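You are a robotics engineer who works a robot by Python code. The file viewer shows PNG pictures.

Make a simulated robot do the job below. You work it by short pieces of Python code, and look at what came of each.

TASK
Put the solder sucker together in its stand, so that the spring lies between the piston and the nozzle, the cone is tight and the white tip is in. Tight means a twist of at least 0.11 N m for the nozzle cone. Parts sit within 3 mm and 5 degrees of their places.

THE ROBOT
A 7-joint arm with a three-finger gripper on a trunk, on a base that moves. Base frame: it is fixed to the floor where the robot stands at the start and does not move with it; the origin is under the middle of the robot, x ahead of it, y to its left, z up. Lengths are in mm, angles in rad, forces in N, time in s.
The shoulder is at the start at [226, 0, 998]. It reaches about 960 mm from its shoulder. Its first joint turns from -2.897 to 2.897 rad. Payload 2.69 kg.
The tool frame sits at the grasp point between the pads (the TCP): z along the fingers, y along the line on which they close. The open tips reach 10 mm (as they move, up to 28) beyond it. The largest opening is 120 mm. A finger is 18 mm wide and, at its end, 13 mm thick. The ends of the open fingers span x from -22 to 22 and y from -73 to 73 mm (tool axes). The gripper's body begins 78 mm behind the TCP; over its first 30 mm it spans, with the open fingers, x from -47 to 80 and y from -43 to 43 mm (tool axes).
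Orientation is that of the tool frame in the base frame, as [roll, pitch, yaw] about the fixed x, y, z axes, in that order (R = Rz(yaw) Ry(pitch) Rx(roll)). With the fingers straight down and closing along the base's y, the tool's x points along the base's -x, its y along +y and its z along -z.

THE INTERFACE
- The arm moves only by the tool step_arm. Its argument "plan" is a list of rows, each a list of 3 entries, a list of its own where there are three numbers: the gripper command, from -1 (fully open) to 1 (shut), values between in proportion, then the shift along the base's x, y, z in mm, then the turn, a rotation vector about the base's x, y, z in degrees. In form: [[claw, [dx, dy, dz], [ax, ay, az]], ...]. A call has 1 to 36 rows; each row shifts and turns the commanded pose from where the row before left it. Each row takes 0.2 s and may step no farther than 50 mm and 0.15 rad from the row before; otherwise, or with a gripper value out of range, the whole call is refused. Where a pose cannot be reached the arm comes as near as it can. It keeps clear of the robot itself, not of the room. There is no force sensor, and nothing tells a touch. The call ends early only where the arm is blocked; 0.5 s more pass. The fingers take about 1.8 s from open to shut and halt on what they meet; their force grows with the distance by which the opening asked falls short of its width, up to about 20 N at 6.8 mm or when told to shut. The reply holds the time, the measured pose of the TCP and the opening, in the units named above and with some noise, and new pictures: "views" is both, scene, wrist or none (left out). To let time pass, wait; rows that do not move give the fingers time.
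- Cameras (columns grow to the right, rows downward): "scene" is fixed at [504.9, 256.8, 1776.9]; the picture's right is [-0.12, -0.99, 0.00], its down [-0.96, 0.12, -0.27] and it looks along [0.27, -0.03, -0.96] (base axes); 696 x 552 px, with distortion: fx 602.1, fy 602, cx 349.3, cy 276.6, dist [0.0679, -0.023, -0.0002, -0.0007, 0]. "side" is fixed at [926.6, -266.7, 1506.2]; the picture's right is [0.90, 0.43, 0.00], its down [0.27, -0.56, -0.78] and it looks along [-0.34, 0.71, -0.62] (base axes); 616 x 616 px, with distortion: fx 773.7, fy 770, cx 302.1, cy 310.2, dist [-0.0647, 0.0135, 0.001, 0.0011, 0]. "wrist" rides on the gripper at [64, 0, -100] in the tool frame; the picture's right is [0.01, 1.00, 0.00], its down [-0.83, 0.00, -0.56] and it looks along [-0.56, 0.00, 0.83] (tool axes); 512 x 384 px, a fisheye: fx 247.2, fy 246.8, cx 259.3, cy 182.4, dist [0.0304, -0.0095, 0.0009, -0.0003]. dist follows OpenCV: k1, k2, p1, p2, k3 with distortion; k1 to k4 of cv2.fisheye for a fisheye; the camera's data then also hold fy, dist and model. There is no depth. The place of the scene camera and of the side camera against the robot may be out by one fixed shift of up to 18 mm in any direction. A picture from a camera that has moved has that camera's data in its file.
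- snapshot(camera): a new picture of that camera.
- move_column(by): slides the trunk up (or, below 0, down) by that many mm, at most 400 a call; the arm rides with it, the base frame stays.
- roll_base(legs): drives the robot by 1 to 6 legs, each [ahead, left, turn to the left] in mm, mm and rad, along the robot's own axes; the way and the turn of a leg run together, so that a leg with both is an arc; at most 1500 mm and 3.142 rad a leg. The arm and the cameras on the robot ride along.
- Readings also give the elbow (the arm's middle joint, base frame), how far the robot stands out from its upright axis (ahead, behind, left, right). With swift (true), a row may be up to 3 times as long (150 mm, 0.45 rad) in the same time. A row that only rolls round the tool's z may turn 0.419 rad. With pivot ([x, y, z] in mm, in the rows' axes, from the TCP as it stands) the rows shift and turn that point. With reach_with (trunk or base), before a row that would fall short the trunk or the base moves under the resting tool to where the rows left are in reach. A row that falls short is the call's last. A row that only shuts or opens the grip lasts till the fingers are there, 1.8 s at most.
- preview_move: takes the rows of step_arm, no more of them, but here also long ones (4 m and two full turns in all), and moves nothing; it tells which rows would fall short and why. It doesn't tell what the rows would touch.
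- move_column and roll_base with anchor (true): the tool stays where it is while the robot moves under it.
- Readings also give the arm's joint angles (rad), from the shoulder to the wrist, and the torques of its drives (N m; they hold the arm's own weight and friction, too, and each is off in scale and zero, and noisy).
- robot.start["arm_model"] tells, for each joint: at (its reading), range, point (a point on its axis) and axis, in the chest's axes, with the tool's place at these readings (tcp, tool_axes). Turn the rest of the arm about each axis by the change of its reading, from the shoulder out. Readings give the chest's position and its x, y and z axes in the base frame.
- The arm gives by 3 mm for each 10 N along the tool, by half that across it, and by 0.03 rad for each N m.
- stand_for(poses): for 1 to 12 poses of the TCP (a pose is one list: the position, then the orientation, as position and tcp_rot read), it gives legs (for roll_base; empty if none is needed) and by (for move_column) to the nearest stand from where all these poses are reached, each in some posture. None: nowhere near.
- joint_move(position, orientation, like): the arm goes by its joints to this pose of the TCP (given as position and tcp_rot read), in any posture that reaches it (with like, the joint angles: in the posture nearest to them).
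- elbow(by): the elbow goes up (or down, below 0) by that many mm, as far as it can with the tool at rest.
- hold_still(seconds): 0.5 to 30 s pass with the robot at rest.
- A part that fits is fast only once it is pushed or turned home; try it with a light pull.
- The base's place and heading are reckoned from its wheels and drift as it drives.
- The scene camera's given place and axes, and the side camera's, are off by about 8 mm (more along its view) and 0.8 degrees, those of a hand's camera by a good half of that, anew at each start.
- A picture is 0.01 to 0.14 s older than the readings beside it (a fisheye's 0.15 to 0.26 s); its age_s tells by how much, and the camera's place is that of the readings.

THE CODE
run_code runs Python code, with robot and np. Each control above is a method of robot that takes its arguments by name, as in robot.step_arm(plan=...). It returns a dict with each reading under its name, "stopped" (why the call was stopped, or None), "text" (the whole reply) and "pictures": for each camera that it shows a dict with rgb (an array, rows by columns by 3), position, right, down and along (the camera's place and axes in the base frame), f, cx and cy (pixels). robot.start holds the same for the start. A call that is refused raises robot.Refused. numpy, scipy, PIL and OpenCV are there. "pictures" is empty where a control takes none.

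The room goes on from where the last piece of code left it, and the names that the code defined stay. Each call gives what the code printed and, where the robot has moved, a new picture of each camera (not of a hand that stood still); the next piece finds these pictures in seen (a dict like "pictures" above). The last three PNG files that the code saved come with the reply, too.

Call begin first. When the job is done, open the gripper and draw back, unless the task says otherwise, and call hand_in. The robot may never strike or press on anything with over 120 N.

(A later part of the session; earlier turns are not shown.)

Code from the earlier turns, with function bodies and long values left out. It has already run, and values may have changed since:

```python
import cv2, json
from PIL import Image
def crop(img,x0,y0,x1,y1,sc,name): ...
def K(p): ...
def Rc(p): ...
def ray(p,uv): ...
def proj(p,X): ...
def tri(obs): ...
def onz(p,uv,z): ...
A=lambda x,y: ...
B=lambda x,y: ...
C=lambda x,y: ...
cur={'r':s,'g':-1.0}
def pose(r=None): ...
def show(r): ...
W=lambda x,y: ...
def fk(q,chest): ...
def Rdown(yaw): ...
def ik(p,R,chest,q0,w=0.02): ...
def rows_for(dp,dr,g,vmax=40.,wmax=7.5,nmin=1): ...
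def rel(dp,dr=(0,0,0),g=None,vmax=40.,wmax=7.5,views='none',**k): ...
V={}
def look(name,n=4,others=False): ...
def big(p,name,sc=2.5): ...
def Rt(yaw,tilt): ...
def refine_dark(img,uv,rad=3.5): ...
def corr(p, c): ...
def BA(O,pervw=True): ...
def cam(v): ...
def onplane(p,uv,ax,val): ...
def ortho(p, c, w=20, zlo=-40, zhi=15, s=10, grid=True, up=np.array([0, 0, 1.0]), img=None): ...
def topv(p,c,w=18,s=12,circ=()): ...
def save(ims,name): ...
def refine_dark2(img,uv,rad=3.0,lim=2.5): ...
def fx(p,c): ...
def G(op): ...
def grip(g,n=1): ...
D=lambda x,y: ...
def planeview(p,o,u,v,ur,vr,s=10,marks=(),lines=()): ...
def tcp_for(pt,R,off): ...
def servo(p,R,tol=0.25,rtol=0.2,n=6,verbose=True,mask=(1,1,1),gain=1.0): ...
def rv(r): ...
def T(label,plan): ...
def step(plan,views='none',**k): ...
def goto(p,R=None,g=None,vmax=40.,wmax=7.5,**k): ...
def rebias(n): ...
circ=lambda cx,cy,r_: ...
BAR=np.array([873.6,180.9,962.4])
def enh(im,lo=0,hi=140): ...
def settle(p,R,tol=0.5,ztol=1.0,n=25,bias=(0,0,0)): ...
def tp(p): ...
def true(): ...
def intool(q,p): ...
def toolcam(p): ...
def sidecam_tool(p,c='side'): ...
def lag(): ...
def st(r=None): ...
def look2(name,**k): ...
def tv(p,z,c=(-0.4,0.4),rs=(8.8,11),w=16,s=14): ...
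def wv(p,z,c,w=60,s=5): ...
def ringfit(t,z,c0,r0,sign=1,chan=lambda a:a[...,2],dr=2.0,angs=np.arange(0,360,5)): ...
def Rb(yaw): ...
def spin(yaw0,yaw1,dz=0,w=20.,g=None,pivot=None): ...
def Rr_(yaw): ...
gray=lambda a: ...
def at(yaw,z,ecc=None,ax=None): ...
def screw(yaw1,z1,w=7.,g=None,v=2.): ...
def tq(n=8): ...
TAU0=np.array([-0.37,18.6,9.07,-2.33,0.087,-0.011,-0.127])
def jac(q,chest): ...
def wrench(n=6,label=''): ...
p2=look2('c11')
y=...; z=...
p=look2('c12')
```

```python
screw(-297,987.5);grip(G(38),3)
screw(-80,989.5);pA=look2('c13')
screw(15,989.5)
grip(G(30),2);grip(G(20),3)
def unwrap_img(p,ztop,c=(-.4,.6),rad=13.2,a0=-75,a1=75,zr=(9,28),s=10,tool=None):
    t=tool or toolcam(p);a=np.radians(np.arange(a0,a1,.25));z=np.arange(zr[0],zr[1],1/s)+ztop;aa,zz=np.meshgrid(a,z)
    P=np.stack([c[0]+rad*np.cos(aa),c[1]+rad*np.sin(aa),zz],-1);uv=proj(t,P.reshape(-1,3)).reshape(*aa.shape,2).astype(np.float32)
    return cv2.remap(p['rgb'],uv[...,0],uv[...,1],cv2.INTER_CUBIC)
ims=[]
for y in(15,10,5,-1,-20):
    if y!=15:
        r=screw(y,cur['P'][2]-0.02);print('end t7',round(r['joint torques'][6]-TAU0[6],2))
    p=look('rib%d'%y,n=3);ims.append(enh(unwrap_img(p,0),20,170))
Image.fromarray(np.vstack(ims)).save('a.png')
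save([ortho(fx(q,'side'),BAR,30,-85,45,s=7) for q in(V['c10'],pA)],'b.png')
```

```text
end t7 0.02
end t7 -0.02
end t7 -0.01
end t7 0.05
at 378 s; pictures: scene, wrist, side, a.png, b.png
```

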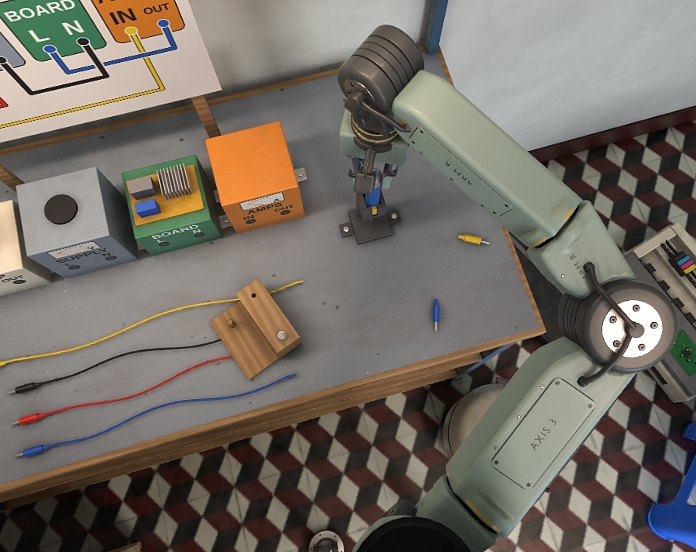

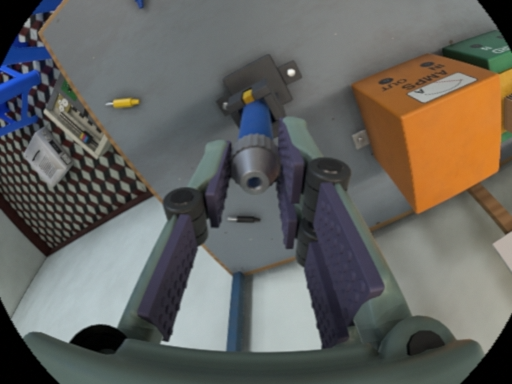

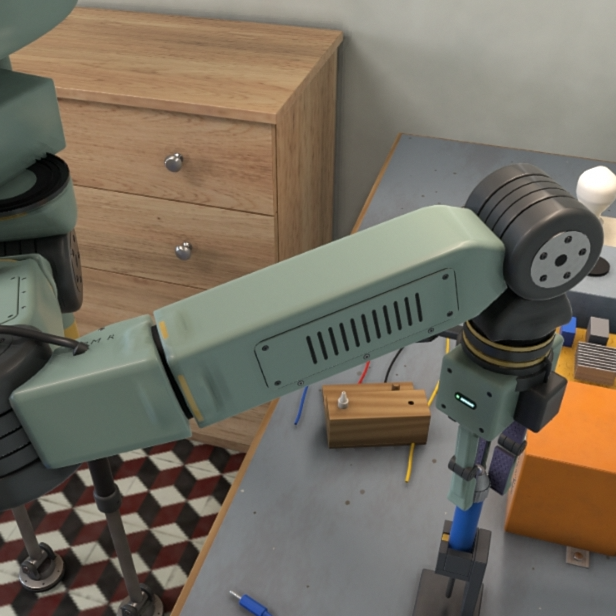

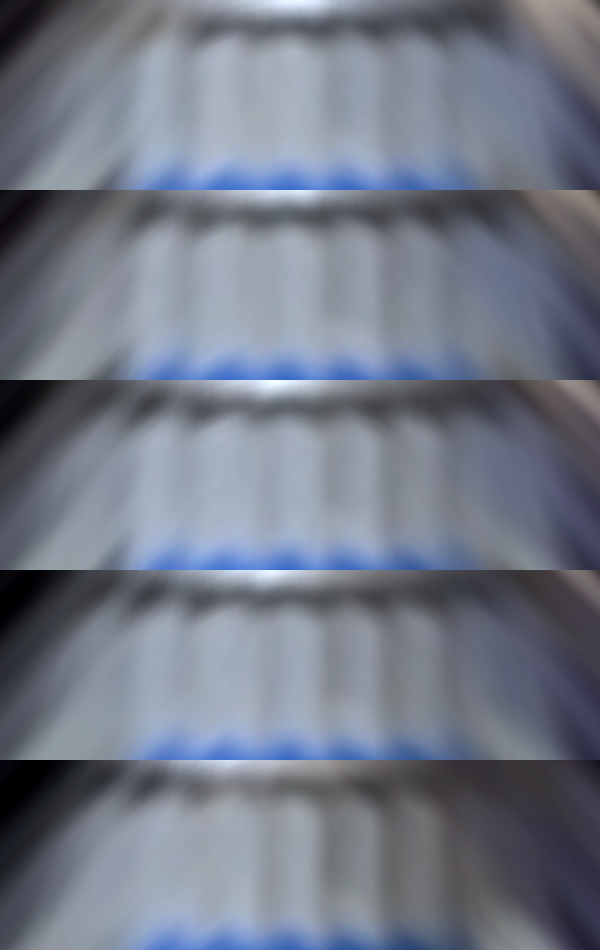

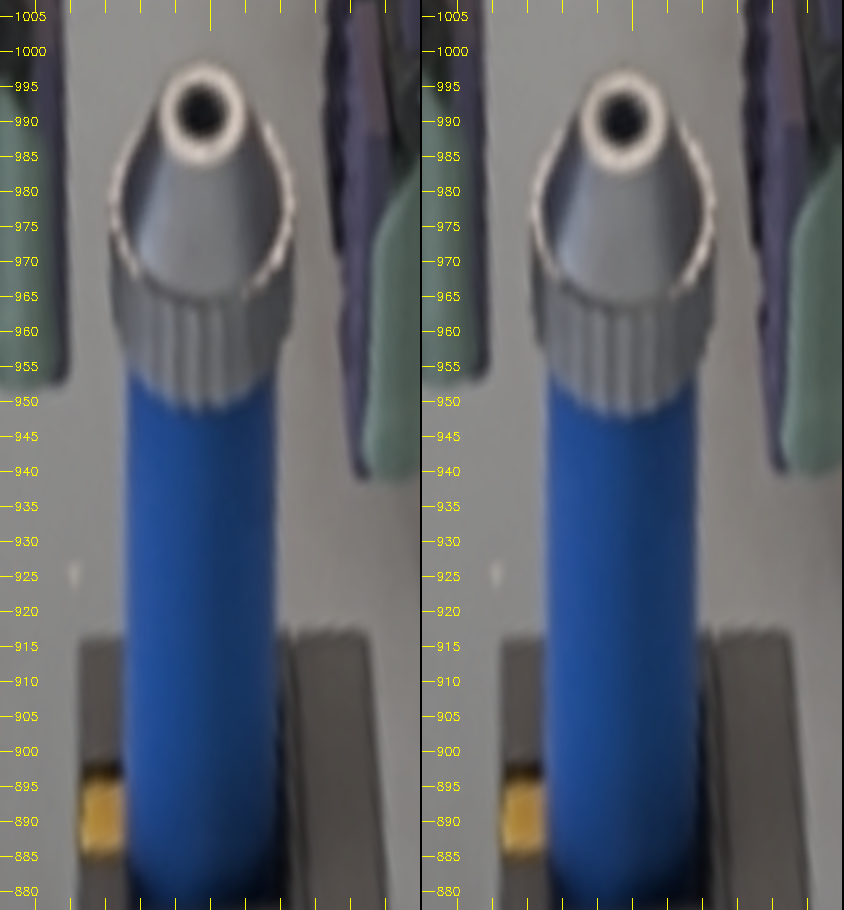

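```python
def ribphase(p):
    u=unwrap_img(p,0,a0=-37.5,a1=37.5,zr=(20,33)).astype(float)
    b=np.clip((u[...,2]-u[...,0])/(u[...,2]+u[...,0]+1),0.1,0.45).sum(0)
    a=np.radians(np.arange(-37.5,37.5,.25));b=b-np.polyval(np.polyfit(a,b,3),a);f=(b*np.hanning(len(a))*np.exp(-24j*a)).sum()
    return round(float(np.degrees(np.angle(f))/24),1),round(abs(f)/len(a),2)
print([ribphase(V['rib%d'%y]) for y in(15,10,5,-1,-20)])
def turn_watch(y_end,dy=10,tlim=0.085,slip=2.0,n=4):
    z=cur['P'][2];ph0=ribphase(robot.snapshot(camera='wrist')['pictures']['wrist'])[0]
    while cur['yaw']-dy>=y_end:
        z-=1.25*dy/360;r=screw(cur['yaw']-dy,z);te=r['joint torques'][6]-TAU0[6]
        F,t7=wrench(n,label='end t7 %.2f'%te);w=robot.snapshot(camera='wrist')['pictures']['wrist'];ph=ribphase(w);dph=(ph[0]-ph0+7.5)%15-7.5;print('      rib',ph,'slip',round(dph,1))
        if t7>tlim or te>tlim+0.07 or abs(dph)>slip: return True
    return False
rel([0,0,-0.5])
print(turn_watch(-297))
p=look2('c14')
save([ortho(fx(p,'side'),BAR,30,-85,45,s=7),tv(p,-0.3,c=(-.4,.6),rs=[3.4,6.5],w=24)],'b.png')
```

```text
[(3.2, np.float64(0.29)), (3.2, np.float64(0.31)), (3.5, np.float64(0.3)), (3.4, np.float64(0.31)), (3.4, np.float64(0.31))]
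end t7 0.06 yaw -30 cmd z 988.9 true [873.2 181.  992.4] read z 991.7 push F [-0.1  0.1 -0.1] t7 -0.011 q7 -1.861 open 25.4
      rib (3.5, np.float64(0.3)) slip 0.1
end t7 0.01 yaw -40 cmd z 988.9 true [873.3 180.6 991.6] read z 991.6 push F [-0.1 -0.4  0.4] t7 0.009 q7 -1.691 open 25.4
      rib (3.4, np.float64(0.33)) slip 0.0
end t7 0.05 yaw -50 cmd z 988.8 true [872.7 180.2 992. ] read z 991.6 push F [-0.  -0.3 -0.3] t7 0.012 q7 -1.524 open 25.4
      rib (3.5, np.float64(0.32)) slip 0.1
end t7 0.04 yaw -60 cmd z 988.8 true [871.8 180.9 990.7] read z 991.6 push F [ 0.2 -0.1 -0.2] t7 -0.013 q7 -1.353 open 25.4
      rib (3.6, np.float64(0.31)) slip 0.2
end t7 -0.00 yaw -70 cmd z 988.7 true [872.2 180.9 990.6] read z 991.5 push F [ 0.1 -0.2 -0.7] t7 0.01 q7 -1.19 open 25.4
      rib (3.5, np.float64(0.31)) slip 0.1
end t7 0.07 yaw -80 cmd z 988.7 true [873.3 181.  990.2] read z 991.5 push F [ 0.2 -0.1  0. ] t7 0.012 q7 -1.021 open 25.4
      rib (3.7, np.float64(0.32)) slip 0.3
end t7 0.05 yaw -90 cmd z 988.7 true [873.5 180.6 991.4] read z 991.4 push F [ 0.2 -1.1 -0.6] t7 0.012 q7 -0.845 open 25.4
      rib (4.2, np.float64(0.3)) slip 0.8
end t7 0.11 yaw -100 cmd z 988.6 true [873.7 179.7 991.3] read z 991.4 push F [ 0.1 -0.4 -0.3] t7 -0.001 q7 -0.684 open 25.4
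      rib (4.0, np.float64(0.32)) slip 0.6
end t7 0.07 yaw -110 cmd z 988.6 true [872.2 181.1 990.7] read z 991.4 push F [ 0.3 -0.3 -0.4] t7 0.002 q7 -0.496 open 25.4
      rib (4.2, np.float64(0.28)) slip 0.8
end t7 0.10 yaw -120 cmd z 988.6 true [872.  180.8 991.1] read z 991.3 push F [ 0.  -0.1 -0.3] t7 -0.001 q7 -0.326 open 25.4
      rib (4.2, np.float64(0.28)) slip 0.8
end t7 0.03 yaw -130 cmd z 988.5 true [872.  181.1 991.8] read z 991.3 push F [-0.4 -0.4 -0.8] t7 -0.006 q7 -0.159 open 25.4
      rib (4.3, np.float64(0.29)) slip 0.9
end t7 0.02 yaw -140 cmd z 988.5 true [873.1 180.4 991.5] read z 991.3 push F [ 0.1 -0.4 -0.4] t7 0.022 q7 0.03 open 25.4
      rib (4.5, np.float64(0.3)) slip 1.1
end t7 0.04 yaw -150 cmd z 988.5 true [873.3 181.  991.9] read z 991.8 push F [ 0.7 -0.8  1. ] t7 0.017 q7 0.195 open 24.8
      rib (4.3, np.float64(0.29)) slip 0.9
end t7 0.07 yaw -160 cmd z 988.4 true [873.3 182.2 992.2] read z 991.6 push F [ 0.  -0.2 -0.2] t7 0.037 q7 0.37 open 24.8
      rib (4.5, np.float64(0.31)) slip 1.1
end t7 0.06 yaw -170 cmd z 988.4 true [873.  181.6 990.8] read z 991.2 push F [ 0.  -0.5 -0.4] t7 0.01 q7 0.538 open 24.8
      rib (4.3, np.float64(0.32)) slip 0.9
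end t7 0.02 yaw -180 cmd z 988.4 true [873.  181.7 991.8] read z 991.2 push F [-0.1 -0.2 -0. ] t7 -0.01 q7 0.728 open 24.8
      rib (4.1, np.float64(0.31)) slip 0.7
end t7 0.03 yaw -190 cmd z 988.3 true [872.7 180.5 990.5] read z 991.6 push F [-0.2 -0.2 -0.5] t7 -0.031 q7 0.897 open 24.8
      rib (3.9, np.float64(0.3)) slip 0.5
end t7 0.08 yaw -200 cmd z 988.3 true [872.9 179.6 990.8] read z 990.7 push F [-0.2 -2.6  0.1] t7 0.007 q7 1.066 open 24.8
      rib (4.1, np.float64(0.28)) slip 0.7
end t7 0.01 yaw -210 cmd z 988.3 true [873.9 181.5 990.1] read z 990.4 push F [-0.  -0.7 -0.1] t7 0.022 q7 1.236 open 24.8
      rib (4.1, np.float64(0.3)) slip 0.7
end t7 0.03 yaw -220 cmd z 988.2 true [872.8 179.3 992. ] read z 991.6 push F [-0.2 -1.9  0.4] t7 0.005 q7 1.422 open 24.8
      rib (4.2, np.float64(0.27)) slip 0.8
end t7 0.07 yaw -230 cmd z 988.2 true [872.8 181.4 992. ] read z 991.0 push F [-1.4 -0.6 -0.3] t7 0.017 q7 1.587 open 24.8
      rib (4.1, np.float64(0.29)) slip 0.7
end t7 0.06 yaw -240 cmd z 988.2 true [872.7 181.3 992. ] read z 990.8 push F [-0.3 -0.3 -0. ] t7 0.012 q7 1.77 open 24.8
      rib (3.8, np.float64(0.27)) slip 0.4
end t7 0.10 yaw -250 cmd z 988.1 true [872.9 181.3 991.4] read z 990.7 push F [-0.1 -0.3 -0.3] t7 -0.003 q7 1.929 open 24.8
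      rib (3.9, np.float64(0.27)) slip 0.5
end t7 0.08 yaw -260 cmd z 988.1 true [873.5 179.8 991.5] read z 991.9 push F [-0.4 -0.   1. ] t7 0.002 q7 2.122 open 24.8
      rib (3.5, np.float64(0.3)) slip 0.1
end t7 0.05 yaw -270 cmd z 988.1 true [873.2 181.4 990.5] read z 991.5 push F [-0.5 -1.3 -0.1] t7 0.014 q7 2.285 open 24.8
      rib (4.0, np.float64(0.3)) slip 0.6
end t7 -0.04 yaw -280 cmd z 988.0 true [873.4 180.5 992.4] read z 991.8 push F [-0.1  0.1 -0.1] t7 -0.015 q7 2.461 open 24.8
      rib (3.7, np.float64(0.3)) slip 0.3
end t7 0.04 yaw -290 cmd z 988.0 true [873.6 180.6 991.5] read z 991.3 push F [-0.1 -0.1 -0.4] t7 -0.008 q7 2.623 open 24.8
      rib (3.6, np.float64(0.29)) slip 0.2
False
at 431 s; pictures: scene, wrist, side, b.png
```

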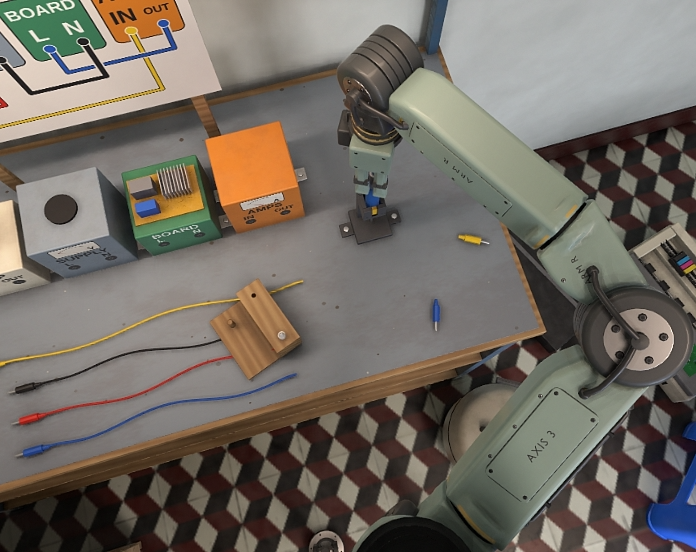

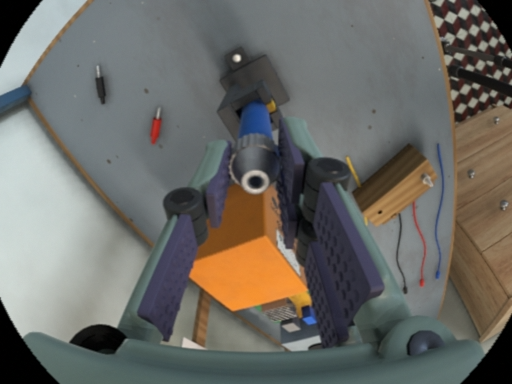

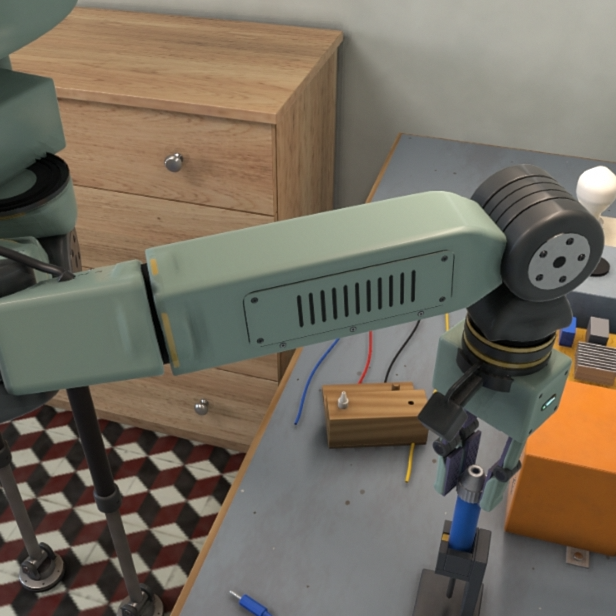

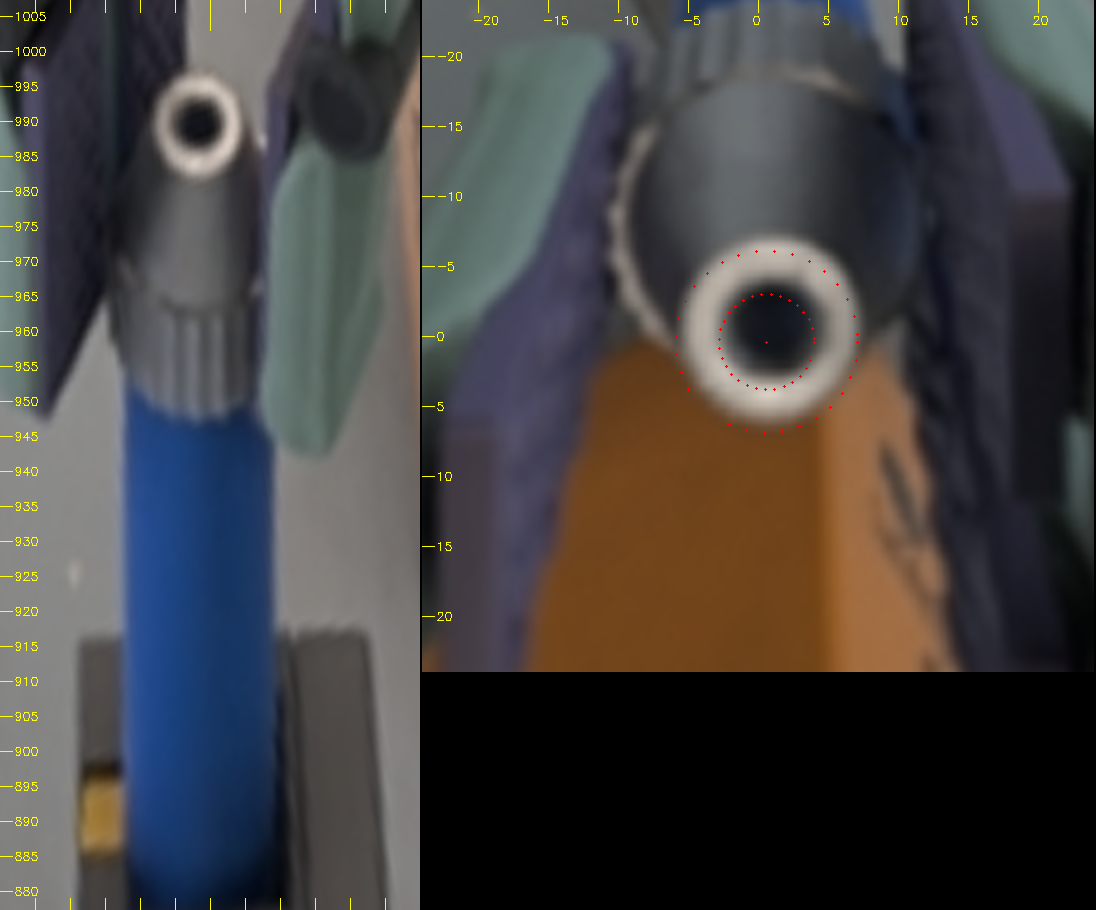

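```python
grip(G(38),3)
L=[]
for y in(-250,-210,-170,-125,-80):
    screw(y,cur['P'][2]);L.append([lag()[0],np.array(cur['r']['position'])-cur['P']]);print(y,np.round(L[-1],1).tolist(),lag()[1].round(2))
pA=look2('c15')
print(np.mean(L,0))
save([ortho(fx(q,'side'),BAR,22,-175,45,s=4.5) for q in(V['c4'],V['c10'],V['c13'],pA)],'a.png')
save([ortho(fx(q,'side'),BAR,18,-25,42,s=12) for q in(V['c6'],V['c10'],V['c13'],pA)],'b.png')
```

```text
-250 [[-0.9, 1.6, 3.0], [-2.0, 0.9, 2.3]] [0.07 0.2  0.12]
-210 [[-3.4, 1.9, 2.3], [-2.5, 0.9, 2.7]] [-0.13  0.16  0.32]
-170 [[-3.3, 0.8, 3.1], [-2.3, 0.3, 4.2]] [-0.43 -0.12  0.19]
-125 [[-2.1, 0.2, 3.5], [-2.2, 0.3, 4.2]] [ 0.01 -0.27  0.29]
-80 [[-3.3, 1.6, 3.2], [-2.3, 2.0, 3.6]] [-0.01 -0.48  0.28]
[[-2.61661886  1.21486252  3.01331006]
 [-2.26930114  0.88474903  3.4175    ]]
at 441 s; pictures: scene, wrist, side, a.png, b.png
```

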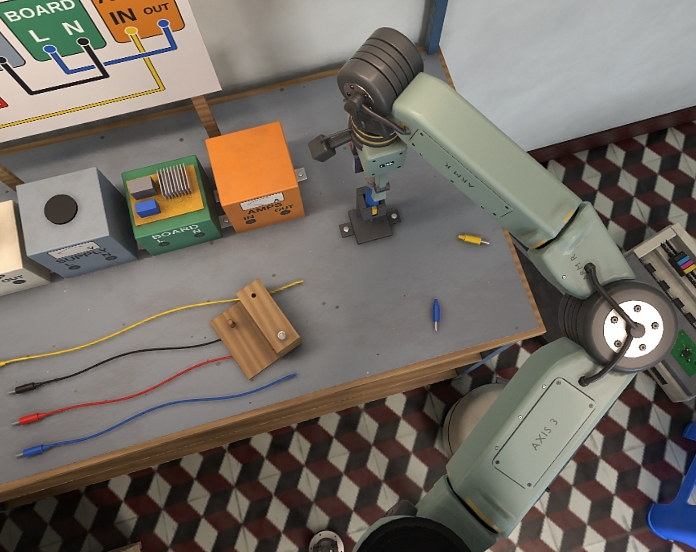

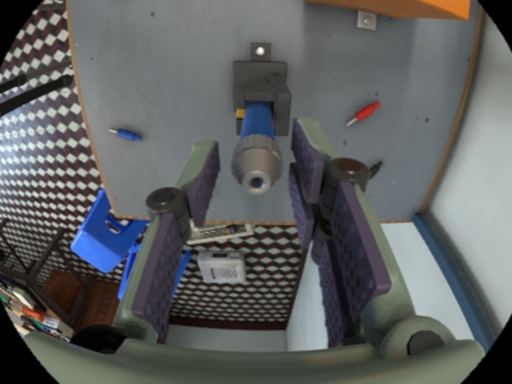

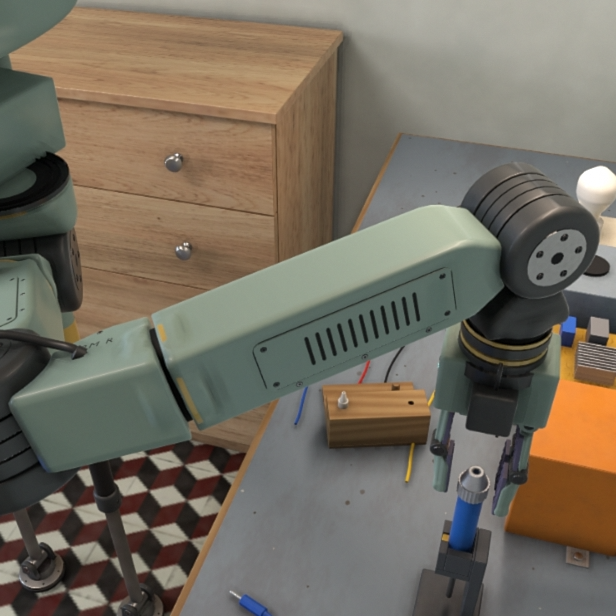

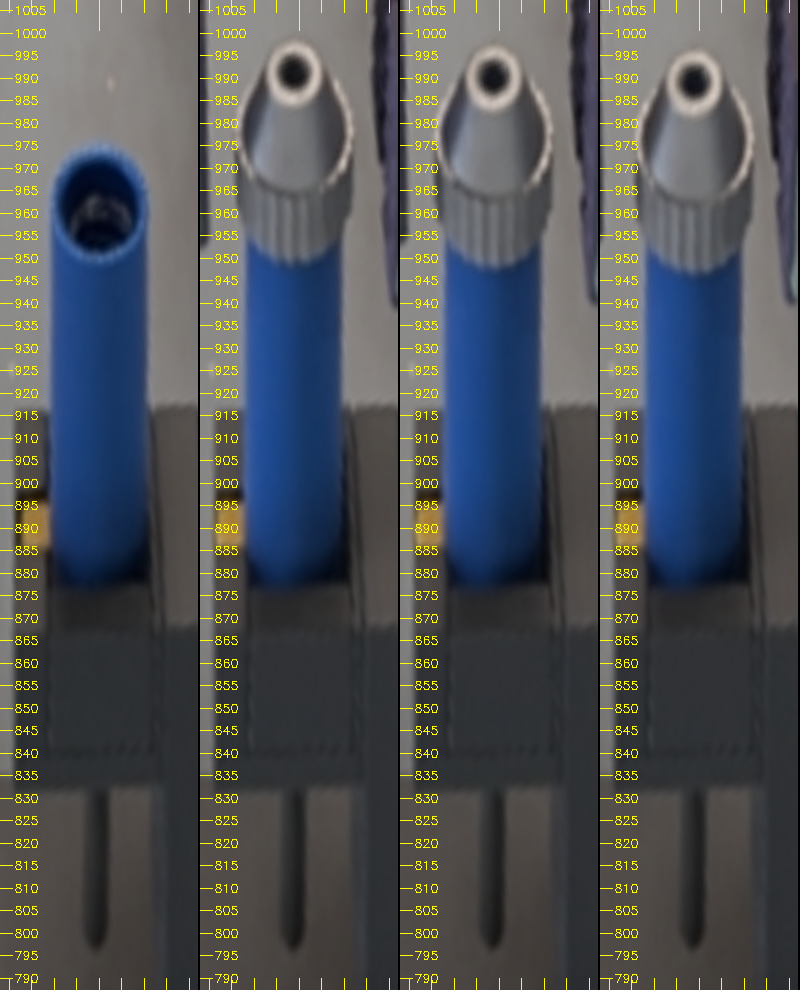

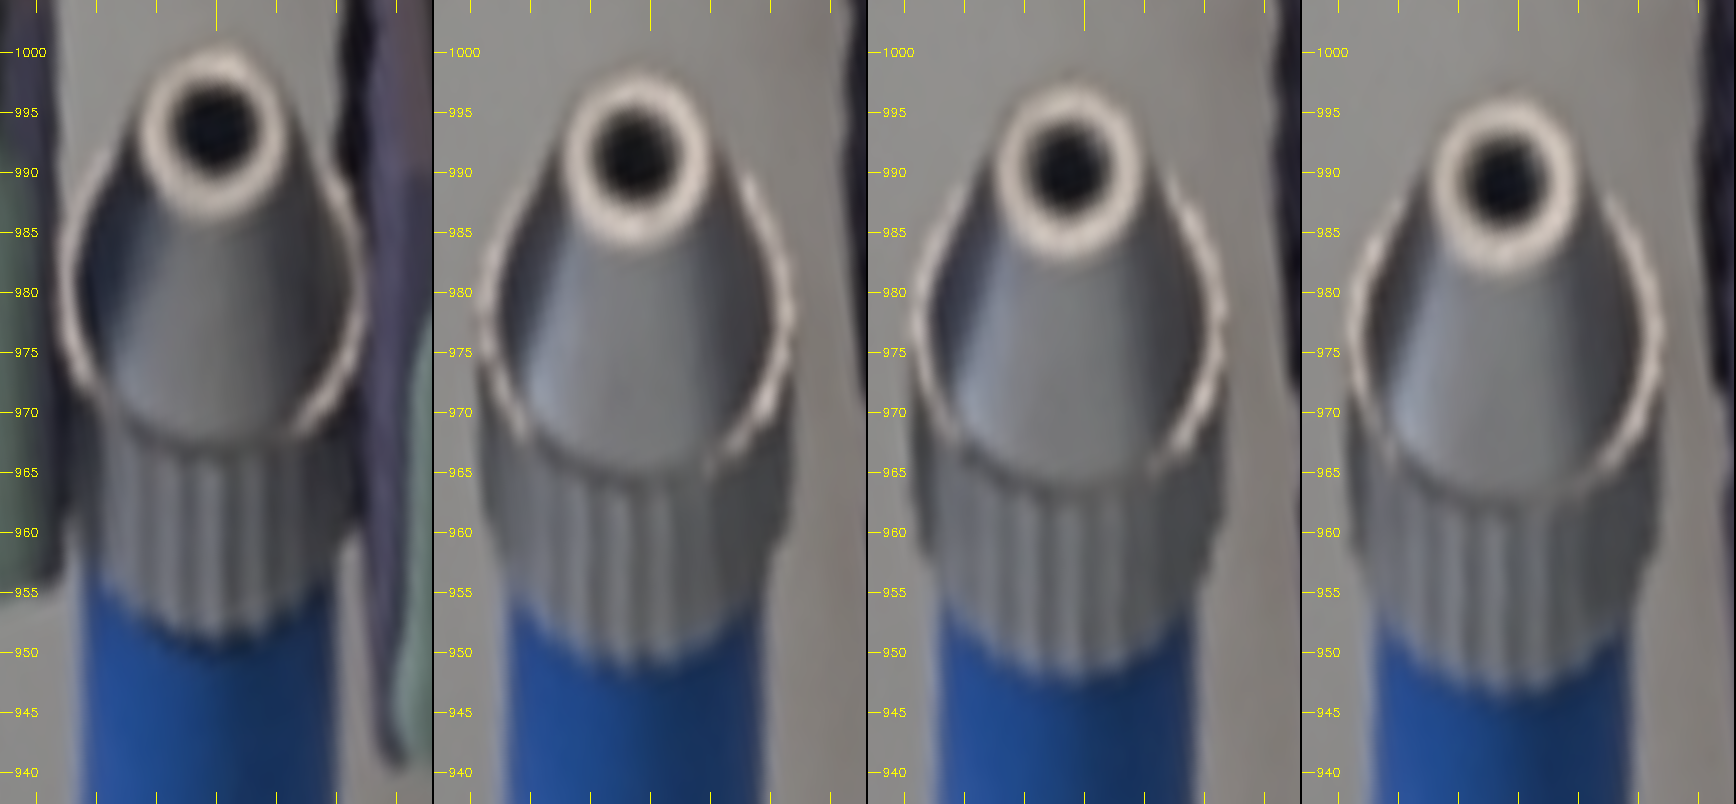

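```python
def rezero(L):
    d=np.mean(L,(0,1));cur['P']=cur['P']+d;print('rezero',d.round(2))
rezero(L);AXC=np.array([873.2,180.8])
def back(z):
    grip(G(38),3);L=[]
    y0=cur['yaw']
    for y in np.linspace(y0,15,5)[1:]:
        screw(y,cur['P'][2]);L.append([lag()[0],np.array(cur['r']['position'])-cur['P']])
    rezero(L);screw(15,z)
screw(-80,989.3);screw(15,989.3)
grip(G(30),2);grip(G(20),3)
def turn_watch(y_end,dy=10,slip=2.0,n=1):
    z=cur['P'][2];ph0=ribphase(robot.snapshot(camera='wrist')['pictures']['wrist'])[0];tes=[]
    while cur['yaw']-dy>=y_end:
        z-=1.3*dy/360;r=screw(cur['yaw']-dy,z);te=r['joint torques'][6]-TAU0[6];tes.append(te)
        m,_=tq(n);t7=m[6]-TAU0[6];w=robot.snapshot(camera='wrist')['pictures']['wrist'];ph=ribphase(w);dph=(ph[0]-ph0+7.5)%15-7.5
        print('yaw',cur['yaw'],'end t7 %.2f then %.2f'%(te,t7),'slip %.1f'%dph,'amp',ph[1],'pos',r['position'],'q7',r['joint angles'][6],'t2 %.1f'%(m[1]-TAU0[1]),'open',r['opening'])
        if te>0.16 or te+t7>0.24 or abs(dph)>slip or (len(tes)>1 and tes[-1]+tes[-2]>0.26): return True
    return False
print(turn_watch(-297))
p=look2('c16')
save([ortho(fx(p,'side'),BAR,30,-85,45,s=7),tv(p,-0.3,c=(-.4,.6),rs=[3.4,6.5],w=24)],'b.png')
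```

```text
rezero [-2.44  1.05  3.22]
yaw 5 end t7 0.02 then 0.03 slip -0.1 amp 0.3 pos [873.5, 180.2, 988.9] q7 -2.464 t2 1.0 open 25.5
yaw -5 end t7 0.06 then 0.03 slip 0.1 amp 0.27 pos [873.6, 180.3, 988.9] q7 -2.295 t2 -0.2 open 25.5
yaw -15 end t7 0.05 then -0.00 slip 0.0 amp 0.29 pos [873.6, 180.4, 988.6] q7 -2.122 t2 -0.4 open 25.5
yaw -25 end t7 0.04 then -0.02 slip 0.2 amp 0.31 pos [871.9, 177.9, 989.4] q7 -1.96 t2 -0.6 open 25.5
yaw -35 end t7 0.05 then -0.00 slip 0.1 amp 0.31 pos [872.0, 178.2, 989.3] q7 -1.784 t2 0.7 open 25.5
yaw -45 end t7 0.02 then 0.01 slip 0.2 amp 0.31 pos [873.2, 180.6, 989.8] q7 -1.625 t2 0.0 open 25.5
yaw -55 end t7 0.06 then 0.01 slip 0.1 amp 0.33 pos [872.9, 180.7, 989.4] q7 -1.456 t2 -0.4 open 25.5
yaw -65 end t7 -0.08 then 0.04 slip 0.2 amp 0.33 pos [873.1, 180.9, 989.6] q7 -1.281 t2 -0.6 open 25.5
yaw -75 end t7 0.04 then -0.01 slip 0.2 amp 0.32 pos [871.9, 180.0, 989.7] q7 -1.112 t2 -0.7 open 25.5
yaw -85 end t7 0.01 then -0.04 slip 0.4 amp 0.32 pos [872.9, 180.3, 989.4] q7 -0.946 t2 -0.5 open 25.5
yaw -95 end t7 0.09 then 0.01 slip 0.3 amp 0.31 pos [872.7, 180.4, 989.1] q7 -0.759 t2 -0.7 open 25.5
yaw -105 end t7 0.06 then -0.05 slip 0.5 amp 0.33 pos [873.9, 180.2, 989.7] q7 -0.592 t2 -0.8 open 25.5
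yaw -115 end t7 -0.01 then -0.00 slip 0.6 amp 0.29 pos [873.0, 180.1, 988.6] q7 -0.412 t2 -0.1 open 25.5
yaw -125 end t7 0.09 then -0.05 slip 0.7 amp 0.31 pos [872.7, 180.4, 988.3] q7 -0.243 t2 -0.9 open 25.5
yaw -135 end t7 0.04 then 0.02 slip 0.9 amp 0.33 pos [873.5, 179.6, 989.6] q7 -0.059 t2 -0.8 open 25.5
yaw -145 end t7 0.05 then -0.01 slip 1.1 amp 0.31 pos [873.2, 179.7, 989.4] q7 0.112 t2 0.1 open 25.5
yaw -155 end t7 0.03 then -0.00 slip 0.8 amp 0.31 pos [873.5, 179.8, 989.6] q7 0.278 t2 -1.3 open 25.5
yaw -165 end t7 0.07 then 0.09 slip 0.8 amp 0.34 pos [873.4, 180.0, 989.2] q7 0.461 t2 0.3 open 25.5
yaw -175 end t7 0.06 then -0.01 slip 0.6 amp 0.31 pos [873.5, 179.5, 989.5] q7 0.632 t2 -0.8 open 25.5
yaw -185 end t7 0.08 then -0.03 slip 0.7 amp 0.25 pos [873.6, 179.7, 989.9] q7 0.806 t2 -0.5 open 25.5
yaw -195 end t7 0.03 then -0.04 slip 0.7 amp 0.27 pos [873.6, 179.9, 990.1] q7 0.977 t2 -0.3 open 25.5
yaw -205 end t7 0.04 then -0.05 slip 0.9 amp 0.26 pos [873.5, 179.1, 989.9] q7 1.157 t2 -0.6 open 25.5
yaw -215 end t7 0.03 then -0.00 slip 1.0 amp 0.28 pos [872.2, 180.2, 987.8] q7 1.328 t2 -0.1 open 25.5
yaw -225 end t7 0.08 then 0.08 slip 1.7 amp 0.3 pos [873.1, 180.4, 988.7] q7 1.501 t2 -1.1 open 25.5
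yaw -235 end t7 0.11 then 0.04 slip -5.2 amp 0.28 pos [872.6, 180.8, 988.6] q7 1.669 t2 -0.4 open 25.5
True
at 474 s; pictures: scene, wrist, side, b.png
```

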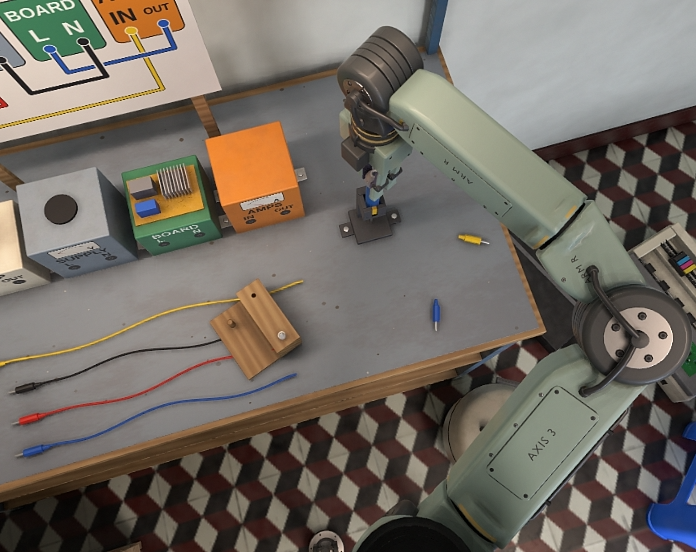

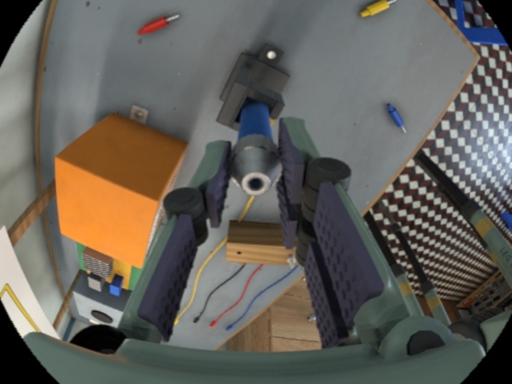

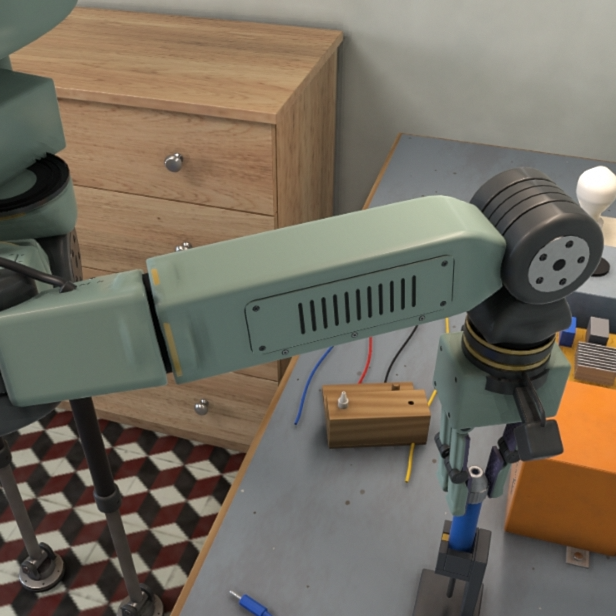

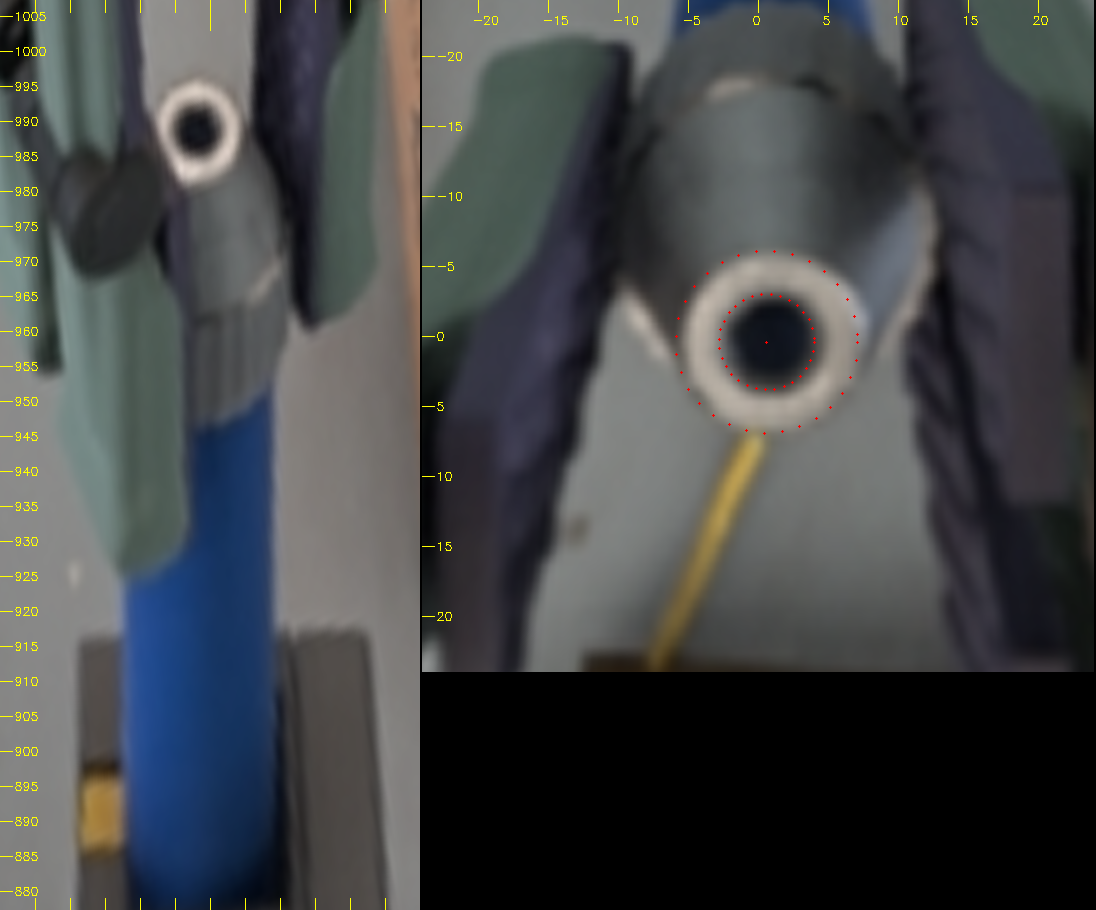

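```python
def rp(n=2): 
    v=[ribphase(robot.snapshot(camera='wrist')['pictures']['wrist'])[0] for _ in range(n)]
    return np.degrees(np.angle(np.exp(24j*np.radians(v)).mean()))/24
grip(1.0,3);ph=rp();print(ph,cur['r']['opening'])
for i in range(6):
    q0=cur['r']['joint angles'][6];r=screw(cur['yaw']-5,cur['P'][2]);te=r['joint torques'][6]-TAU0[6]
    t2=[round(tq(1)[0][6]-TAU0[6],2) for _ in range(3)]
    ph2=rp();print('yaw',cur['yaw'],'t',r['clock'],'end t7 %.2f'%te,np.round(t2,2),'slip %.1f'%((ph2-ph+4)%15-4),'dq7',round(np.degrees(r['joint angles'][6]-q0),1),r['opening'],r['position']);ph=ph2
    if te>0.3: break
p=look2('c17')
save([ortho(fx(q,'side'),BAR,30,-85,45,s=7) for q in(V['c16'],p)],'b.png')
```

```text
-5.699999999999999 25.5
yaw -240 t 475.6 end t7 0.24 [0.07 0.17 0.13] slip 0.5 dq7 4.9 24.9 [872.8, 180.4, 988.5]
yaw -245 t 477.0 end t7 0.29 [0.18 0.19 0.19] slip 0.5 dq7 4.6 24.9 [872.9, 180.6, 989.2]
yaw -250 t 478.5 end t7 0.23 [0.18 0.22 0.18] slip 2.5 dq7 5.1 24.9 [873.1, 180.8, 989.4]
yaw -255 t 480.0 end t7 0.13 [0.14 0.15 0.15] slip 0.5 dq7 5.9 24.9 [873.5, 180.7, 989.5]
yaw -260 t 481.4 end t7 0.28 [0.22 0.22 0.25] slip 3.9 dq7 4.4 25.3 [873.5, 180.6, 989.4]
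yaw -265 t 482.9 end t7 0.10 [0.13 0.12 0.16] slip 5.7 dq7 5.2 25.3 [873.1, 180.6, 989.4]
at 484 s; pictures: scene, wrist, side, b.png
```

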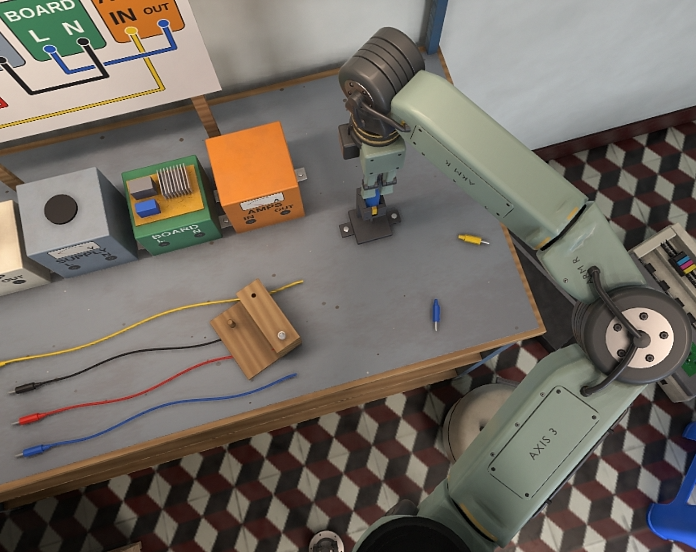

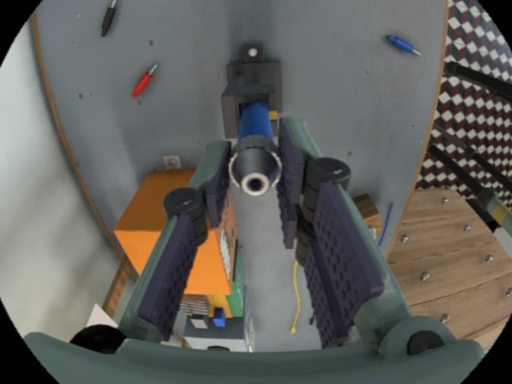

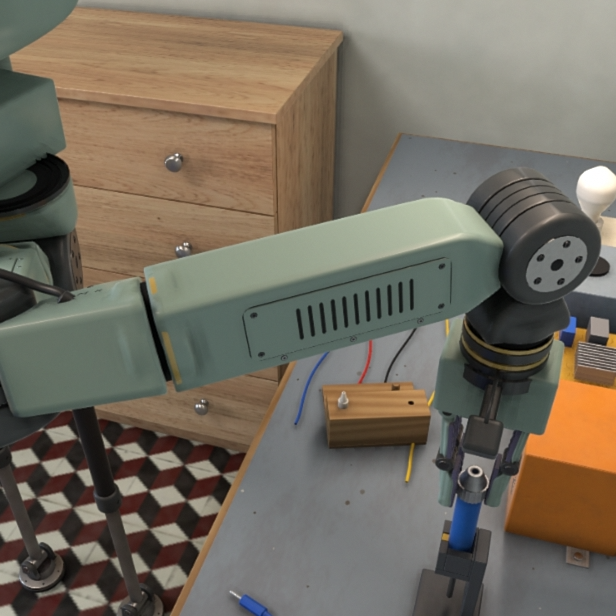

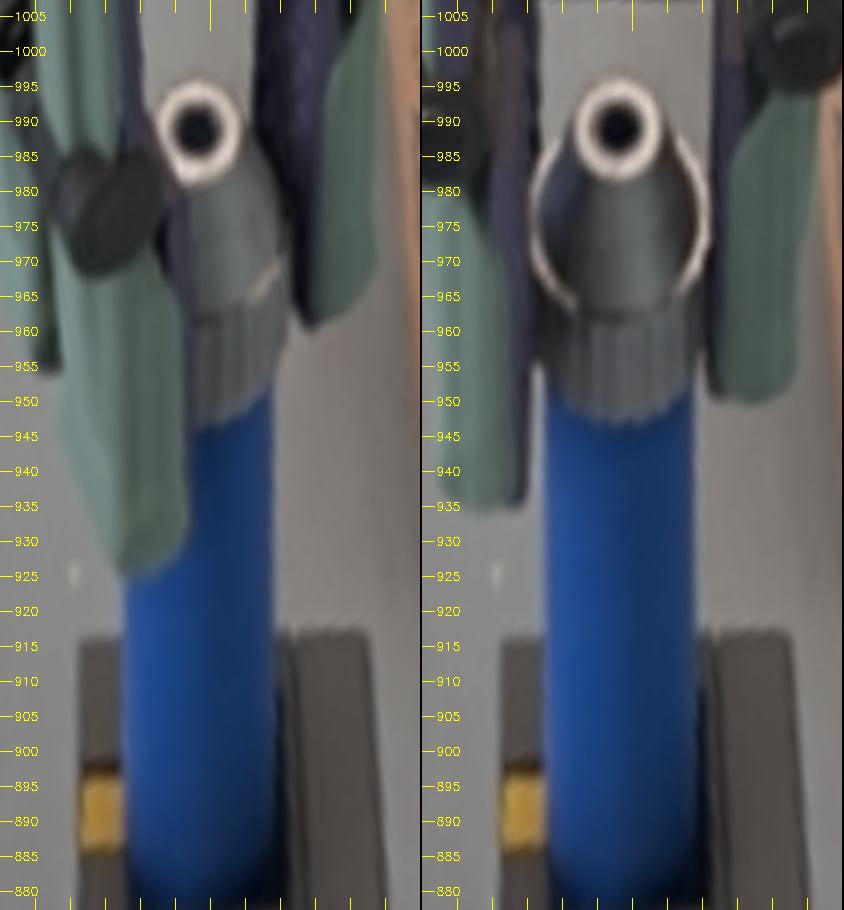

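```python
grip(G(40),3);print('open baseline t7',round(tq(10)[0][6]-TAU0[6],3))
r=screw(cur['yaw']-5,cur['P'][2]);print('free turn end t7',round(r['joint torques'][6]-TAU0[6],2),round(tq(6)[0][6]-TAU0[6],3))
screw(cur['yaw'],1030,v=8)
L=[]
for y in(-220,-170,-125,-80):
    screw(y,1030);L.append([lag()[0],np.array(cur['r']['position'])-cur['P']])
rezero(L);screw(-80,1030);p=look2('c18');st()
TP=np.array([684.7,348.1])
grip(G(30))
goto([TP[0],TP[1],1030],Rr_(-80),vmax=30)
goto([TP[0],TP[1],895],Rr_(-80),vmax=15);st()
p2=look2('t0')
save([ortho(fx(p,'side'),BAR,25,-175,45,s=4),tv(p2,895-856,c=(-.3,.5),rs=[2],w=18),tv(p2,895-842.5,c=(-.3,.5),rs=[6],w=18),ortho(fx(p2,'side'),np.r_[TP,850],25,-30,45,s=10)],'b.png')
```

```text
open baseline t7 0.0
free turn end t7 0.02 -0.025
rezero [-0.41 -0.31  1.36]
  t 501.3 true [ 872.2  181.4 1029.1] lag [-0.52  0.35 -0.93] [-0.12 -0.31  0.44] open 40.4 tq [-0.77, 18.77, 8.57, -2.71, 0.12, -0.04, -0.13]
  t 506.4 true [683.3 349.7 895.9] lag [-1.37  1.6   0.89] [ 0.1  -0.25  0.53] open 30.4 tq [-0.04, 13.07, 8.33, -2.66, 0.1, -0.05, -0.12]
at 507 s; pictures: scene, wrist, side, b.png
```

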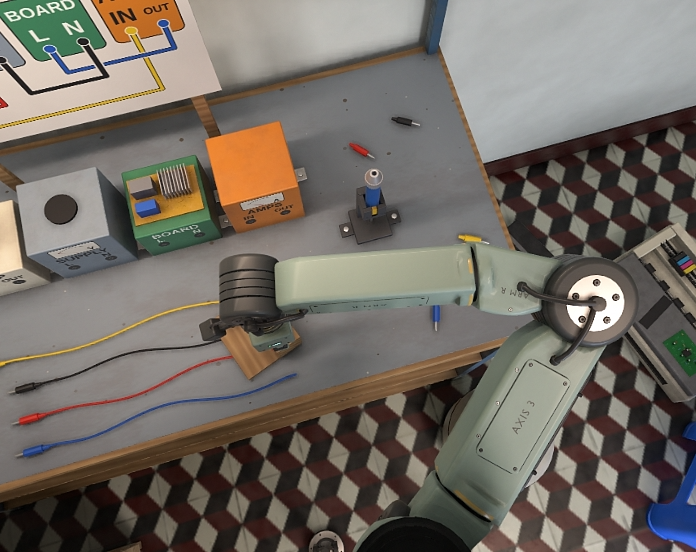

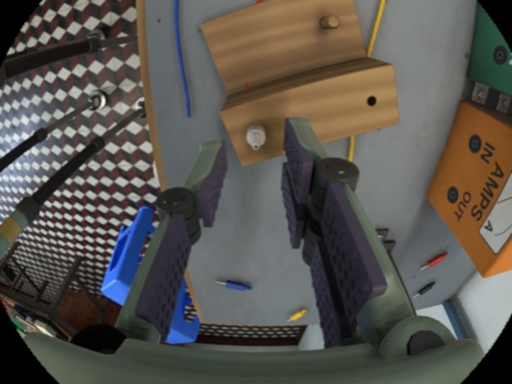

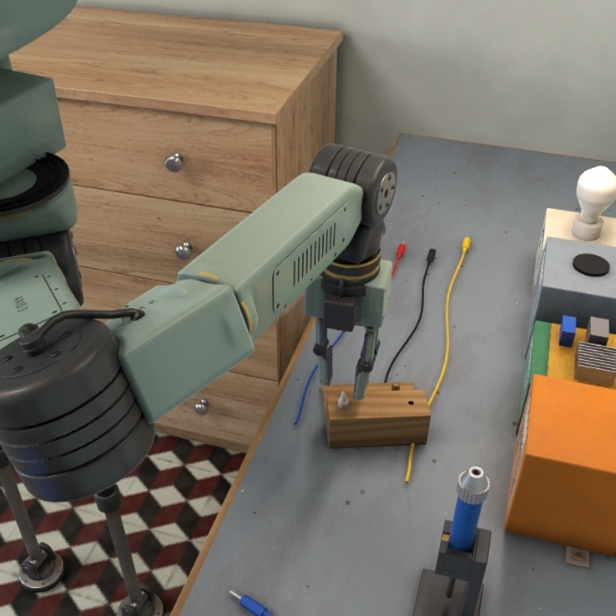

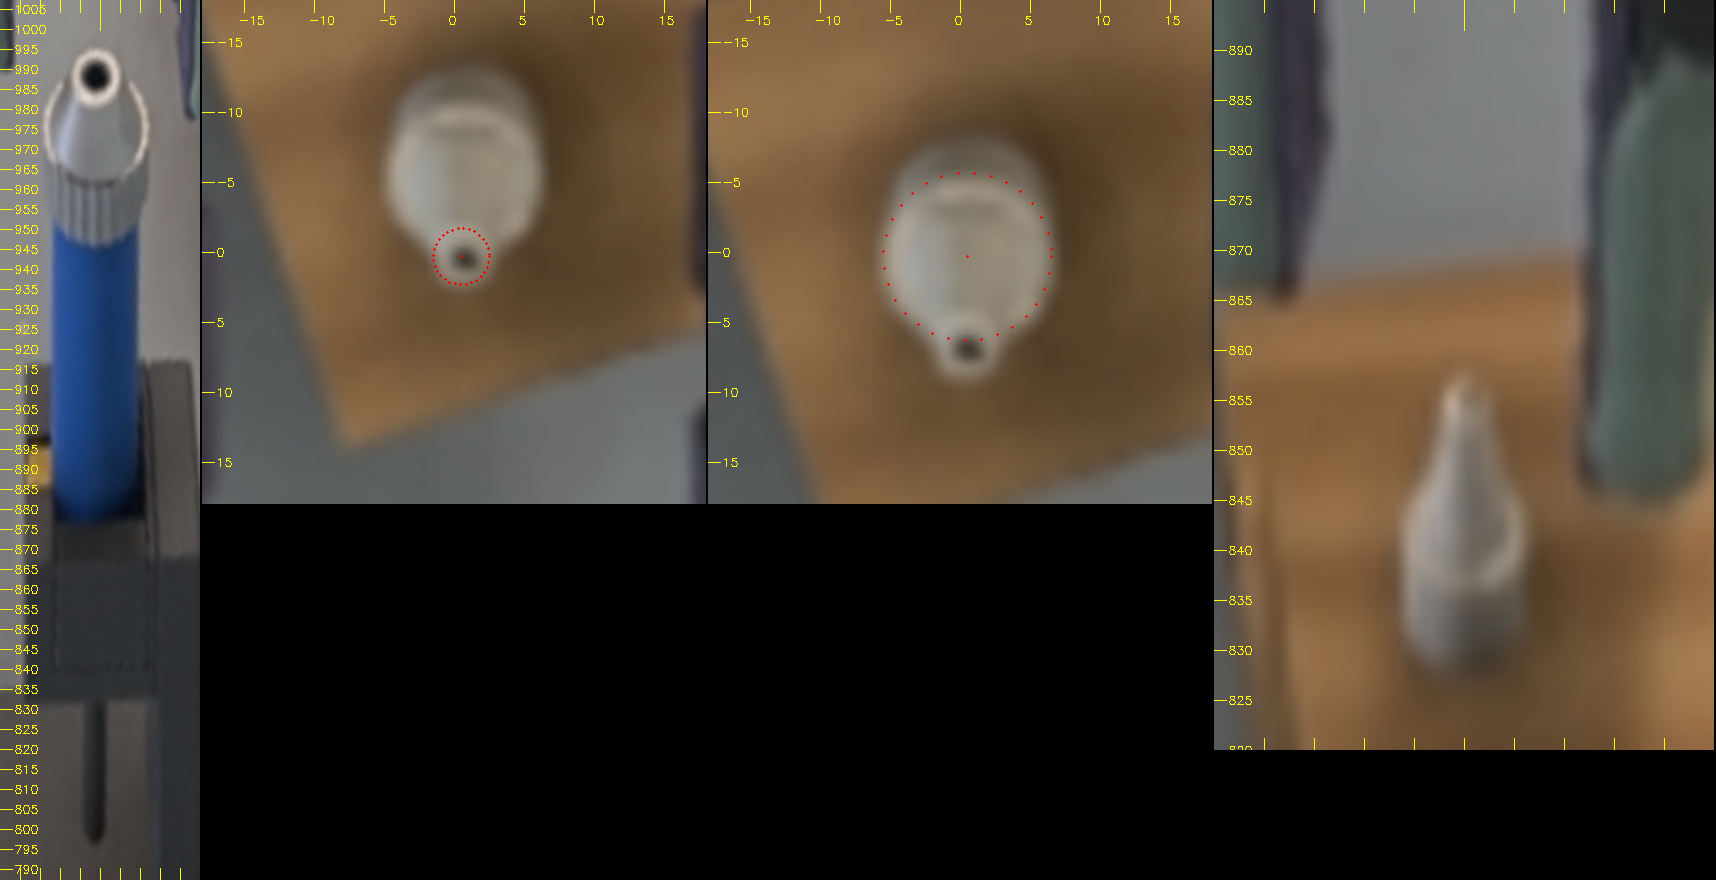

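```python
goto([TP[0],TP[1],870],cur['R'],vmax=5);st()
goto([TP[0],TP[1],862],cur['R'],vmax=2);st()
p2=look2('t1')
save([tv(p2,862-856,c=(-.3,.7),rs=[2],w=18),tv(p2,862-842.5,c=(-.3,.7),rs=[6],w=18),ortho(fx(p2,'side'),np.r_[TP,850],30,-45,25,s=10)],'b.png')
```

```text
t 508.3 true [683.2 349.5 867.7] lag [-1.5   1.38 -2.31] [ 0.21 -0.32  0.49] open 30.4 tq [-0.4, 13.09, 7.97, -2.2, 0.08, -0.06, -0.11]
  t 509.4 true [684.4 348.5 862.1] lag [-0.34  0.41  0.14] [ 0.22 -0.17  0.52] open 30.4 tq [-0.68, 12.99, 7.92, -2.23, -0.04, -0.12, -0.08]
at 510 s; pictures: scene, wrist, side, b.png
```

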